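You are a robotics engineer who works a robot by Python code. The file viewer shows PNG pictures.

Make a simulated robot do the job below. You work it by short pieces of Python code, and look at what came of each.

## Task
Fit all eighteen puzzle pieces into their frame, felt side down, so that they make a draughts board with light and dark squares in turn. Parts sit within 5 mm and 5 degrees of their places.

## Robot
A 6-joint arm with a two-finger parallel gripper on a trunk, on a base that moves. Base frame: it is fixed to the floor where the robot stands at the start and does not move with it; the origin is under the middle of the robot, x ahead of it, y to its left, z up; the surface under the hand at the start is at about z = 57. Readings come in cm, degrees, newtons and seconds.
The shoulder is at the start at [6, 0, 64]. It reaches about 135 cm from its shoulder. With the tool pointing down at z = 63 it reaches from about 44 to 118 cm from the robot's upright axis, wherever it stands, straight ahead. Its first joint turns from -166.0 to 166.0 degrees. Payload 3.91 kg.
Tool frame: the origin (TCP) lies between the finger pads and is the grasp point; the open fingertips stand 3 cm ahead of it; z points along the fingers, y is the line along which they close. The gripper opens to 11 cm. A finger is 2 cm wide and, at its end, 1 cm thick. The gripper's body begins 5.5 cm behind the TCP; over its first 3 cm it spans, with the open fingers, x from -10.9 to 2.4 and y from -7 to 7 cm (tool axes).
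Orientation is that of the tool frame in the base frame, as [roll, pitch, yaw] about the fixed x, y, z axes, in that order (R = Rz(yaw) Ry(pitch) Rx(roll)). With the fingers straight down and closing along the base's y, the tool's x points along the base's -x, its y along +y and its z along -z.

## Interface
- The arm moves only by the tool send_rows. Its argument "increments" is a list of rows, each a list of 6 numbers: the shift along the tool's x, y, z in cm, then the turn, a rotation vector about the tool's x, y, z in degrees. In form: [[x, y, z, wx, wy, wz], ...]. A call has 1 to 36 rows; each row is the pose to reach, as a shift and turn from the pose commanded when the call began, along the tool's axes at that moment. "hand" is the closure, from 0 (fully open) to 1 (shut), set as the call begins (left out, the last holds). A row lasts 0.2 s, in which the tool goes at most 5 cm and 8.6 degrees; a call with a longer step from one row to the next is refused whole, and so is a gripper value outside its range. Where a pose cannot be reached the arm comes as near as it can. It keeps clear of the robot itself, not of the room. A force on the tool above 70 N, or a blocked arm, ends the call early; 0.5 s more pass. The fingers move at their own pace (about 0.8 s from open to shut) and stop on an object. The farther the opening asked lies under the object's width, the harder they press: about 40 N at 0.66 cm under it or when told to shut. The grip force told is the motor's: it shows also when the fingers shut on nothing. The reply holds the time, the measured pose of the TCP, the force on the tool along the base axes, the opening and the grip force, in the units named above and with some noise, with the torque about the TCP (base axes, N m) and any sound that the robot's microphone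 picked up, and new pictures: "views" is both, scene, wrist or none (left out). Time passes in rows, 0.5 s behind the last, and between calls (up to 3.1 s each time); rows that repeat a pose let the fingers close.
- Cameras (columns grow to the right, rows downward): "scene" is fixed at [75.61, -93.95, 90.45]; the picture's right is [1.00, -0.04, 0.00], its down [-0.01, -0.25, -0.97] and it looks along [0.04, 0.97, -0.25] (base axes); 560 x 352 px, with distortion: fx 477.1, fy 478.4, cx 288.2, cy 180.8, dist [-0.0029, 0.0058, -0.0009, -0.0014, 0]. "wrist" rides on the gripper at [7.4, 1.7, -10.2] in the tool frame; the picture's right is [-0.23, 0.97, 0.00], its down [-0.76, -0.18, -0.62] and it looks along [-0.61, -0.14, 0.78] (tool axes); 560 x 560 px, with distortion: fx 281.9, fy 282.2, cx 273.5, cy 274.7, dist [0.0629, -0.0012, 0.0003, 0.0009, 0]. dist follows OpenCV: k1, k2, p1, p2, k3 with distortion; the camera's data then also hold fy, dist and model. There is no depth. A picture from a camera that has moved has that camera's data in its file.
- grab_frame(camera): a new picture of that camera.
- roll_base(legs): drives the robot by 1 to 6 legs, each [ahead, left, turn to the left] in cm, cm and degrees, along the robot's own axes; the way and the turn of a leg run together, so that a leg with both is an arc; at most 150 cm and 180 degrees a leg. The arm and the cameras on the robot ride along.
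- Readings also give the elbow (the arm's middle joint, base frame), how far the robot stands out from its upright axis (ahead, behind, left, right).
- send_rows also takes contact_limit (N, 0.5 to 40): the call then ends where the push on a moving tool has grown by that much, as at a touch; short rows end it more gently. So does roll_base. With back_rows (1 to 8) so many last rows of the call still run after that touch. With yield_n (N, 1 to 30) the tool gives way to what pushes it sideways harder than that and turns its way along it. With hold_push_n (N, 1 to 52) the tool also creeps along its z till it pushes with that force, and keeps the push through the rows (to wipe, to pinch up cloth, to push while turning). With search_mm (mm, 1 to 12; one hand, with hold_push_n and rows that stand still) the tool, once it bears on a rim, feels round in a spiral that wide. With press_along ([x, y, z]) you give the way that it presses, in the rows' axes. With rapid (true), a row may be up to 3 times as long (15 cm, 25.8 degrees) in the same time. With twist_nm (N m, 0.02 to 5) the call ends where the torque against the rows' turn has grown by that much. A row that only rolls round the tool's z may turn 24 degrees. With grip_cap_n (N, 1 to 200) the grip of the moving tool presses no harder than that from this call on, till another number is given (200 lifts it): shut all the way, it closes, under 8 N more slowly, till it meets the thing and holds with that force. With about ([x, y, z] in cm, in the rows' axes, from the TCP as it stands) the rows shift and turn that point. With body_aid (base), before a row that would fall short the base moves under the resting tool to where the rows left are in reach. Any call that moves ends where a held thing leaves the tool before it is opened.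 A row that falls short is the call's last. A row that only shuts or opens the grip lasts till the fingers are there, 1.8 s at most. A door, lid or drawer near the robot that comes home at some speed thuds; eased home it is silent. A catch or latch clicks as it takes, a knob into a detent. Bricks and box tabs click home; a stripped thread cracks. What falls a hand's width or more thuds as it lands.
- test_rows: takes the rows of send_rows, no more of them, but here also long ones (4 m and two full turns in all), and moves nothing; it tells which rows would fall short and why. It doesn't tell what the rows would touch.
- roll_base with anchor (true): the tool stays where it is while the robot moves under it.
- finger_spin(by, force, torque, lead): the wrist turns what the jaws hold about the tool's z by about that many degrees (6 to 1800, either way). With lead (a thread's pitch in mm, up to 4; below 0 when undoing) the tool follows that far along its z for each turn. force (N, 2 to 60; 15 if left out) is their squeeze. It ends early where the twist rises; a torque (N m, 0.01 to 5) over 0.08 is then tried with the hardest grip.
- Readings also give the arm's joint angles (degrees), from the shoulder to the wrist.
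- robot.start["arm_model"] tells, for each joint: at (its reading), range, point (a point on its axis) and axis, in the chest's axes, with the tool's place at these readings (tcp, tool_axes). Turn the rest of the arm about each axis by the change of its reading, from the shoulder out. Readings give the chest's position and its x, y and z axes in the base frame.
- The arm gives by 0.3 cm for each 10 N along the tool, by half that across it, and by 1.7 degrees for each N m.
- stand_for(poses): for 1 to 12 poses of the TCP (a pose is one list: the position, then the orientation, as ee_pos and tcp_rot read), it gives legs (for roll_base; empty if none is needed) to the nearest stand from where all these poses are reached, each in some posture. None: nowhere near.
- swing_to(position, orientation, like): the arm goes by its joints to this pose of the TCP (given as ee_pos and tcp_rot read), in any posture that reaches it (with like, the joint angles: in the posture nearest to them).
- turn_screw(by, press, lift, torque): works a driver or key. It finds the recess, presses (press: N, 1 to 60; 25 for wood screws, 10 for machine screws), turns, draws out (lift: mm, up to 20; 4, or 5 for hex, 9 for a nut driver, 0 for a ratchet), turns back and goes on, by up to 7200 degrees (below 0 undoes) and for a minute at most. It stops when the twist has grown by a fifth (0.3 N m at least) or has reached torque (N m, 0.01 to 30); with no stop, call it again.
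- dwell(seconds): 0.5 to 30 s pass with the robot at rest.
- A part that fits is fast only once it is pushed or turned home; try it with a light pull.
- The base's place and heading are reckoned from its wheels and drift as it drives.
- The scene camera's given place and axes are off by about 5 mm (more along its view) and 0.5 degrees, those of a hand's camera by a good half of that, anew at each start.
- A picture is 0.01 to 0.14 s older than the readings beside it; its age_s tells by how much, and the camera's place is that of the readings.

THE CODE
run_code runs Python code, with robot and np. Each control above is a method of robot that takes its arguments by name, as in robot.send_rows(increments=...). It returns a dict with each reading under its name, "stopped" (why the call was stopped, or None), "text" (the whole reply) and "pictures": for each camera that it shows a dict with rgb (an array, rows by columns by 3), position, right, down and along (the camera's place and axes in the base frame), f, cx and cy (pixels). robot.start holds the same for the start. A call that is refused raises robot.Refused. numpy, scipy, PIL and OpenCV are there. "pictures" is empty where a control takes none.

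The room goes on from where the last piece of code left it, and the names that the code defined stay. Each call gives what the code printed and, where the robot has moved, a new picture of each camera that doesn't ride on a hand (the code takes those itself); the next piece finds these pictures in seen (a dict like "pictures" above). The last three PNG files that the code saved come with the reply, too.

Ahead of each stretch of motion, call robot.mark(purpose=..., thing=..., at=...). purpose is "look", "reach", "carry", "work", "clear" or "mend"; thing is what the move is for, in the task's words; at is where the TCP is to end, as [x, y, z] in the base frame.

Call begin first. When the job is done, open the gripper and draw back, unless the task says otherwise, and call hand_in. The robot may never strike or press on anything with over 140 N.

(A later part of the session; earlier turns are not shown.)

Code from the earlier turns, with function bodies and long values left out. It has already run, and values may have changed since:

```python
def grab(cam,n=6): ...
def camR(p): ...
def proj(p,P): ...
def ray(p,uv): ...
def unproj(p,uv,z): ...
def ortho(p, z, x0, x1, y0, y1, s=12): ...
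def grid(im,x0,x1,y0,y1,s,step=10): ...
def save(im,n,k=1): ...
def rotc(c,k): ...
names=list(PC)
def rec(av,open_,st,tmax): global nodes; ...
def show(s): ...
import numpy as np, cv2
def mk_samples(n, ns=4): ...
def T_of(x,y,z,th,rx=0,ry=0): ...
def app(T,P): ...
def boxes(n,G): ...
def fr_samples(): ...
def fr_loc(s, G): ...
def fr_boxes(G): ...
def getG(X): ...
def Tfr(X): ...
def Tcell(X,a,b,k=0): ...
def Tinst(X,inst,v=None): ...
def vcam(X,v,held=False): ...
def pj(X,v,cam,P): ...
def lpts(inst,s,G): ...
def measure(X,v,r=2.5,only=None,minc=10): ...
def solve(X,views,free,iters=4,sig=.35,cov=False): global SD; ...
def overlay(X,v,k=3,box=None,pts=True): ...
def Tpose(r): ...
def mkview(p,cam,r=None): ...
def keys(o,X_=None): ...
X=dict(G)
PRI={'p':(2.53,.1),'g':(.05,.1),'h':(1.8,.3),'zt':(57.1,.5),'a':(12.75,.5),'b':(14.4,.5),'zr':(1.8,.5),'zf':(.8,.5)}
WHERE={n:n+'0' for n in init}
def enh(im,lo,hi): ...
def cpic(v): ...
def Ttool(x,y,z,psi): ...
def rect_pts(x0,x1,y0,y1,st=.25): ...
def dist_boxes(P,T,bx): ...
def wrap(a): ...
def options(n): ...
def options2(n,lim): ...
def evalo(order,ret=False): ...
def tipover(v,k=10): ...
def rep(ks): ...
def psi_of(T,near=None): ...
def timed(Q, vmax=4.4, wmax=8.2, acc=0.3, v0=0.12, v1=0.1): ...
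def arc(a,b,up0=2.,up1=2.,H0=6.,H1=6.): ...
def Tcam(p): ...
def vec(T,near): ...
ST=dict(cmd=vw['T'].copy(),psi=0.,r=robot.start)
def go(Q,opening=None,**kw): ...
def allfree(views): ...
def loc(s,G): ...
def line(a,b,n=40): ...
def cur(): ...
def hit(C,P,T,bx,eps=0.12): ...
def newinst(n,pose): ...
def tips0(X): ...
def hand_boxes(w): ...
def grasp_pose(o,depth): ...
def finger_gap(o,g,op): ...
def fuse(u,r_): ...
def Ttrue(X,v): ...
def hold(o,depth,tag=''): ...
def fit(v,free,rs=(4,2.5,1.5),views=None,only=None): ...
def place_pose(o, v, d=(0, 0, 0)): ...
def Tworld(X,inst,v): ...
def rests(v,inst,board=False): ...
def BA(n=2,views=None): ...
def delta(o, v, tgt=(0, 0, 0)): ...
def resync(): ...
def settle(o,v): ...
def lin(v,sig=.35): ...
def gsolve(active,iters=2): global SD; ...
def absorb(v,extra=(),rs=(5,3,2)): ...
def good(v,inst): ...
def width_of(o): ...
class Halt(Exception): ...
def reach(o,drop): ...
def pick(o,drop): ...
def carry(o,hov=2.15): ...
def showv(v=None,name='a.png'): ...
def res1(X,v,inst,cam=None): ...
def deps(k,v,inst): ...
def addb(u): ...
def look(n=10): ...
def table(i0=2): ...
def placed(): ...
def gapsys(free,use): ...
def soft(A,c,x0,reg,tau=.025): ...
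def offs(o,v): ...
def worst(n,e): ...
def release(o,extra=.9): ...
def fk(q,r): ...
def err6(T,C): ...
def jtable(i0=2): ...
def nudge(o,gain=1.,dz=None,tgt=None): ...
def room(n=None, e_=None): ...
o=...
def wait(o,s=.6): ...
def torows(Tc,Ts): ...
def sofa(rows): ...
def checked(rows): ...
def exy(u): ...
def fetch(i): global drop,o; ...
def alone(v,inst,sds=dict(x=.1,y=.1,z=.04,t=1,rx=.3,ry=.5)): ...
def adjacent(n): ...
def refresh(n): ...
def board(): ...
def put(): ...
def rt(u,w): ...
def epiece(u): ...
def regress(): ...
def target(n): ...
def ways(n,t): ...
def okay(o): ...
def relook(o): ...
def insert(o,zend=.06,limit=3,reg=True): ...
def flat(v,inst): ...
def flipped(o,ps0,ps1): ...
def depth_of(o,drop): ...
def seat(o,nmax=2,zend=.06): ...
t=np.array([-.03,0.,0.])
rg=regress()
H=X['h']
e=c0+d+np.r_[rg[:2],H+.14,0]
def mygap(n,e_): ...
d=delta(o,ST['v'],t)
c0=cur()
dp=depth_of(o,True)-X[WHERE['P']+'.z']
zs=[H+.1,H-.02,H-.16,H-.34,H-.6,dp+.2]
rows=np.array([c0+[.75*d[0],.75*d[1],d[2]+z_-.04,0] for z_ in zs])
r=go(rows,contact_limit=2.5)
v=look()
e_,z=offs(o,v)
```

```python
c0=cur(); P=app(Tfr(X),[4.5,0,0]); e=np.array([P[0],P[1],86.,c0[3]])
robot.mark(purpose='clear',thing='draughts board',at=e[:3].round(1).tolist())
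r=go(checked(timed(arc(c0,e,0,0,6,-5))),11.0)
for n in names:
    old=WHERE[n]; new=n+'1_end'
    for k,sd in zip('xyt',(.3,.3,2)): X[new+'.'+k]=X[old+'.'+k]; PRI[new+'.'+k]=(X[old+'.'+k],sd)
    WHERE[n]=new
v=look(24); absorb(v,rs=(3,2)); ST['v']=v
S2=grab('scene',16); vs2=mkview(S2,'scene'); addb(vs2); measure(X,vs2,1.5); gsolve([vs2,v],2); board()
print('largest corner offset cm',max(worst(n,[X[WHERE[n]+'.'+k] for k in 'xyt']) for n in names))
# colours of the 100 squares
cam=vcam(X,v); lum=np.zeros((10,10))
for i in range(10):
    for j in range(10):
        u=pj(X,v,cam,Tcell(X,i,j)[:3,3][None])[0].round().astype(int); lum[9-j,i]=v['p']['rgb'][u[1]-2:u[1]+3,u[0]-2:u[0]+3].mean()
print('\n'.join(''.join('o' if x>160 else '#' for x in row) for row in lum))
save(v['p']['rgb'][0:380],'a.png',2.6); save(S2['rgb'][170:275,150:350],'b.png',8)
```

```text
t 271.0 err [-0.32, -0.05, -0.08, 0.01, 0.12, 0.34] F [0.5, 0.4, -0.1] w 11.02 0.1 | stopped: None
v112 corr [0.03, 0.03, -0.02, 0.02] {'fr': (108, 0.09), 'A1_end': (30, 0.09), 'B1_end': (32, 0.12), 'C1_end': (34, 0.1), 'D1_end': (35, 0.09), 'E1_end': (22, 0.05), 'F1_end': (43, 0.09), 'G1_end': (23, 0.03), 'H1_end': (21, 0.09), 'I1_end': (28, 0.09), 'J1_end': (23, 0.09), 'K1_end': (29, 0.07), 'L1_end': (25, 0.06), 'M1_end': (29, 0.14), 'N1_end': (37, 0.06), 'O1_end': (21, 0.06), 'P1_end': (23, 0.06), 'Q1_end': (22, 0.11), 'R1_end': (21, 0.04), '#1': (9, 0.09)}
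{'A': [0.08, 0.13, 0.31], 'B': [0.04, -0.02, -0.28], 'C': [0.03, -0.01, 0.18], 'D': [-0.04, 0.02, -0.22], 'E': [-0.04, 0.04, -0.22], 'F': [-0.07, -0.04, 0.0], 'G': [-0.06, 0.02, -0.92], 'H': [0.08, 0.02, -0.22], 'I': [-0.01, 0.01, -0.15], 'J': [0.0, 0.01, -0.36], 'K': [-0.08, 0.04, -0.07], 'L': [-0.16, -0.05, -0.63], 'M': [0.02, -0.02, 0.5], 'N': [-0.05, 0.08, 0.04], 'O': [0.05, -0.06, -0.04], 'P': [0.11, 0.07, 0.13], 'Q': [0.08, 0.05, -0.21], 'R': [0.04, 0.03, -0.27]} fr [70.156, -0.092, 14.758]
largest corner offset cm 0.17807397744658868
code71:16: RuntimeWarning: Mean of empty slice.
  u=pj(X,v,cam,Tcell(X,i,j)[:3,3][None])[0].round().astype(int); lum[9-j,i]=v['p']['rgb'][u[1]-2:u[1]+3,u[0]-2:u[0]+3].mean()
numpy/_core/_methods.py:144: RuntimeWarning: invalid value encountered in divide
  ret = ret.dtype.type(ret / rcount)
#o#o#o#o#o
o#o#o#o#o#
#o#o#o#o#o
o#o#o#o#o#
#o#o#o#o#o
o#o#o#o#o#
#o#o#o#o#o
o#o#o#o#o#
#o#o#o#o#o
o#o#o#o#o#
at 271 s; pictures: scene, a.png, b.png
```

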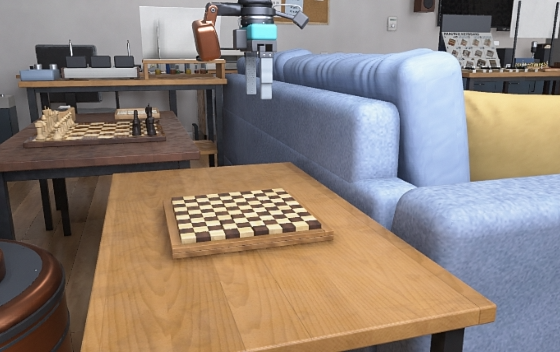

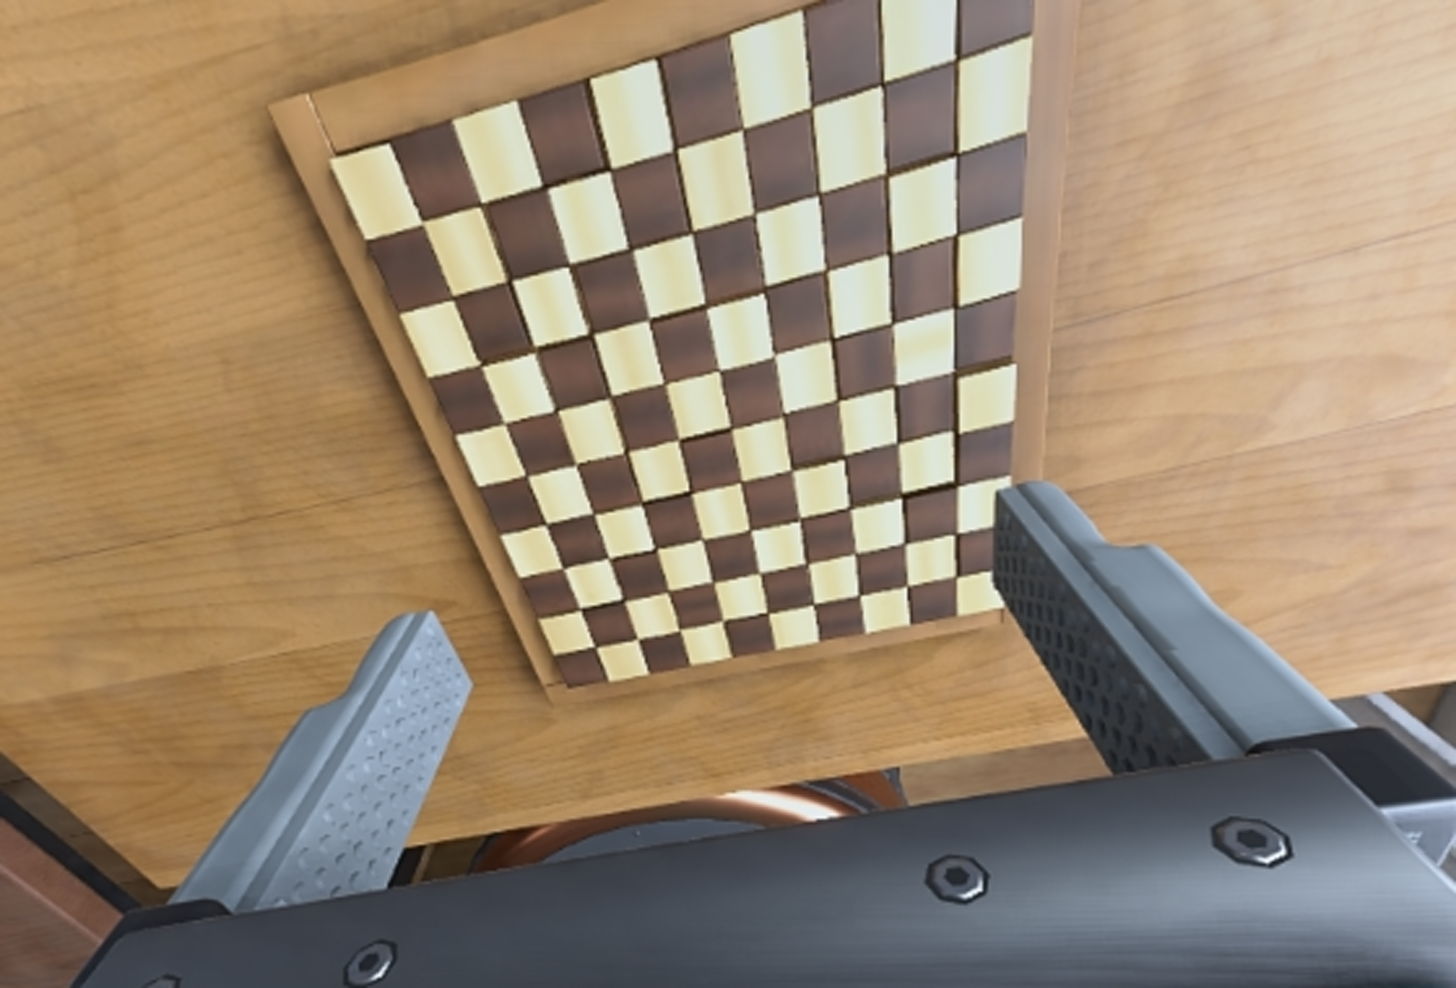

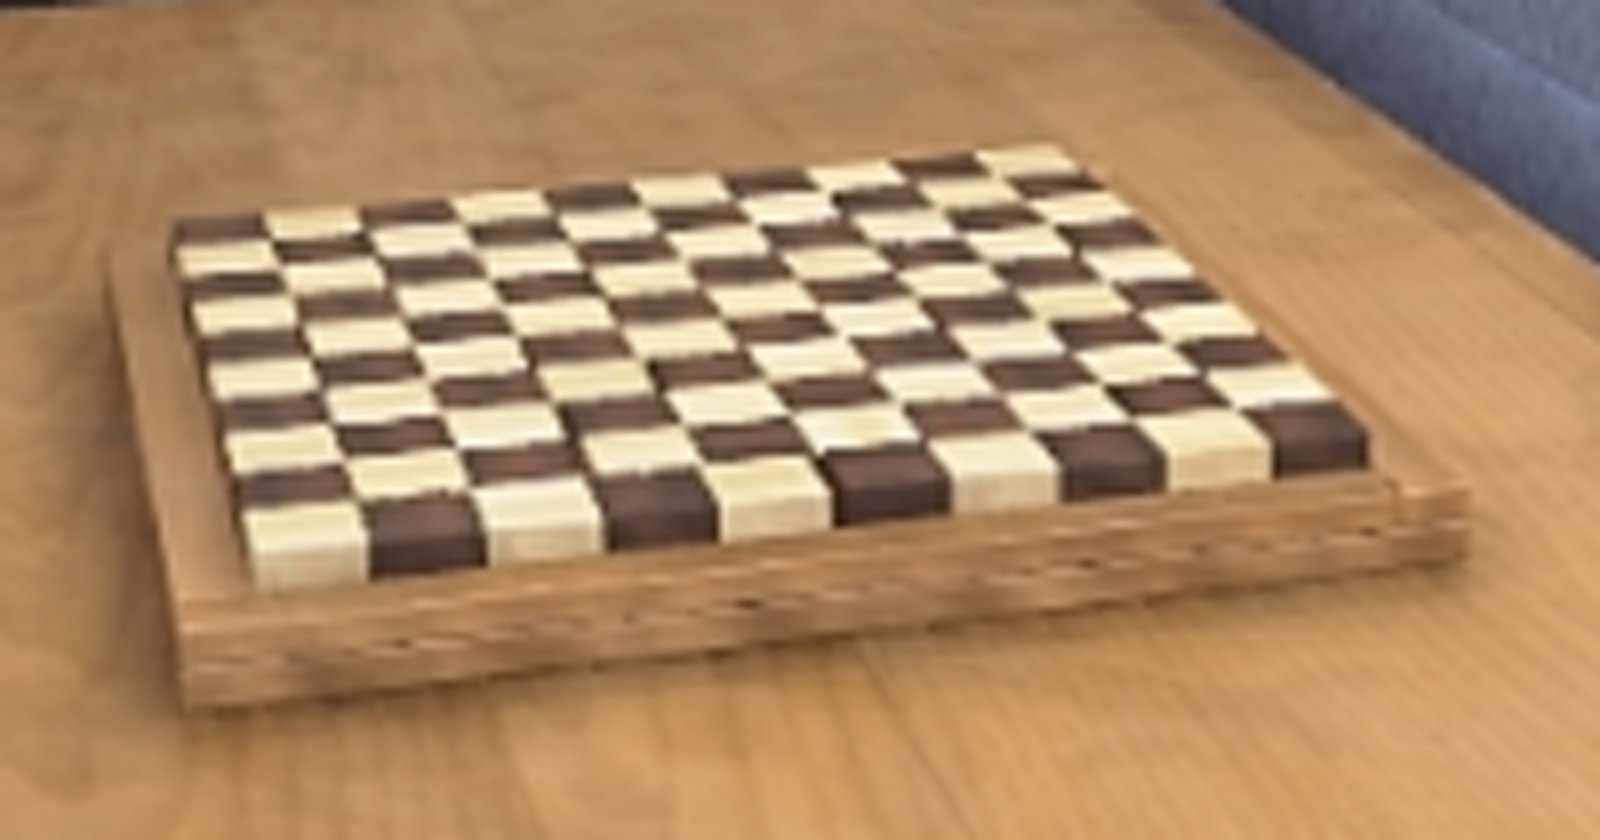

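Request:
hand_in()

```text
Handed in.
```

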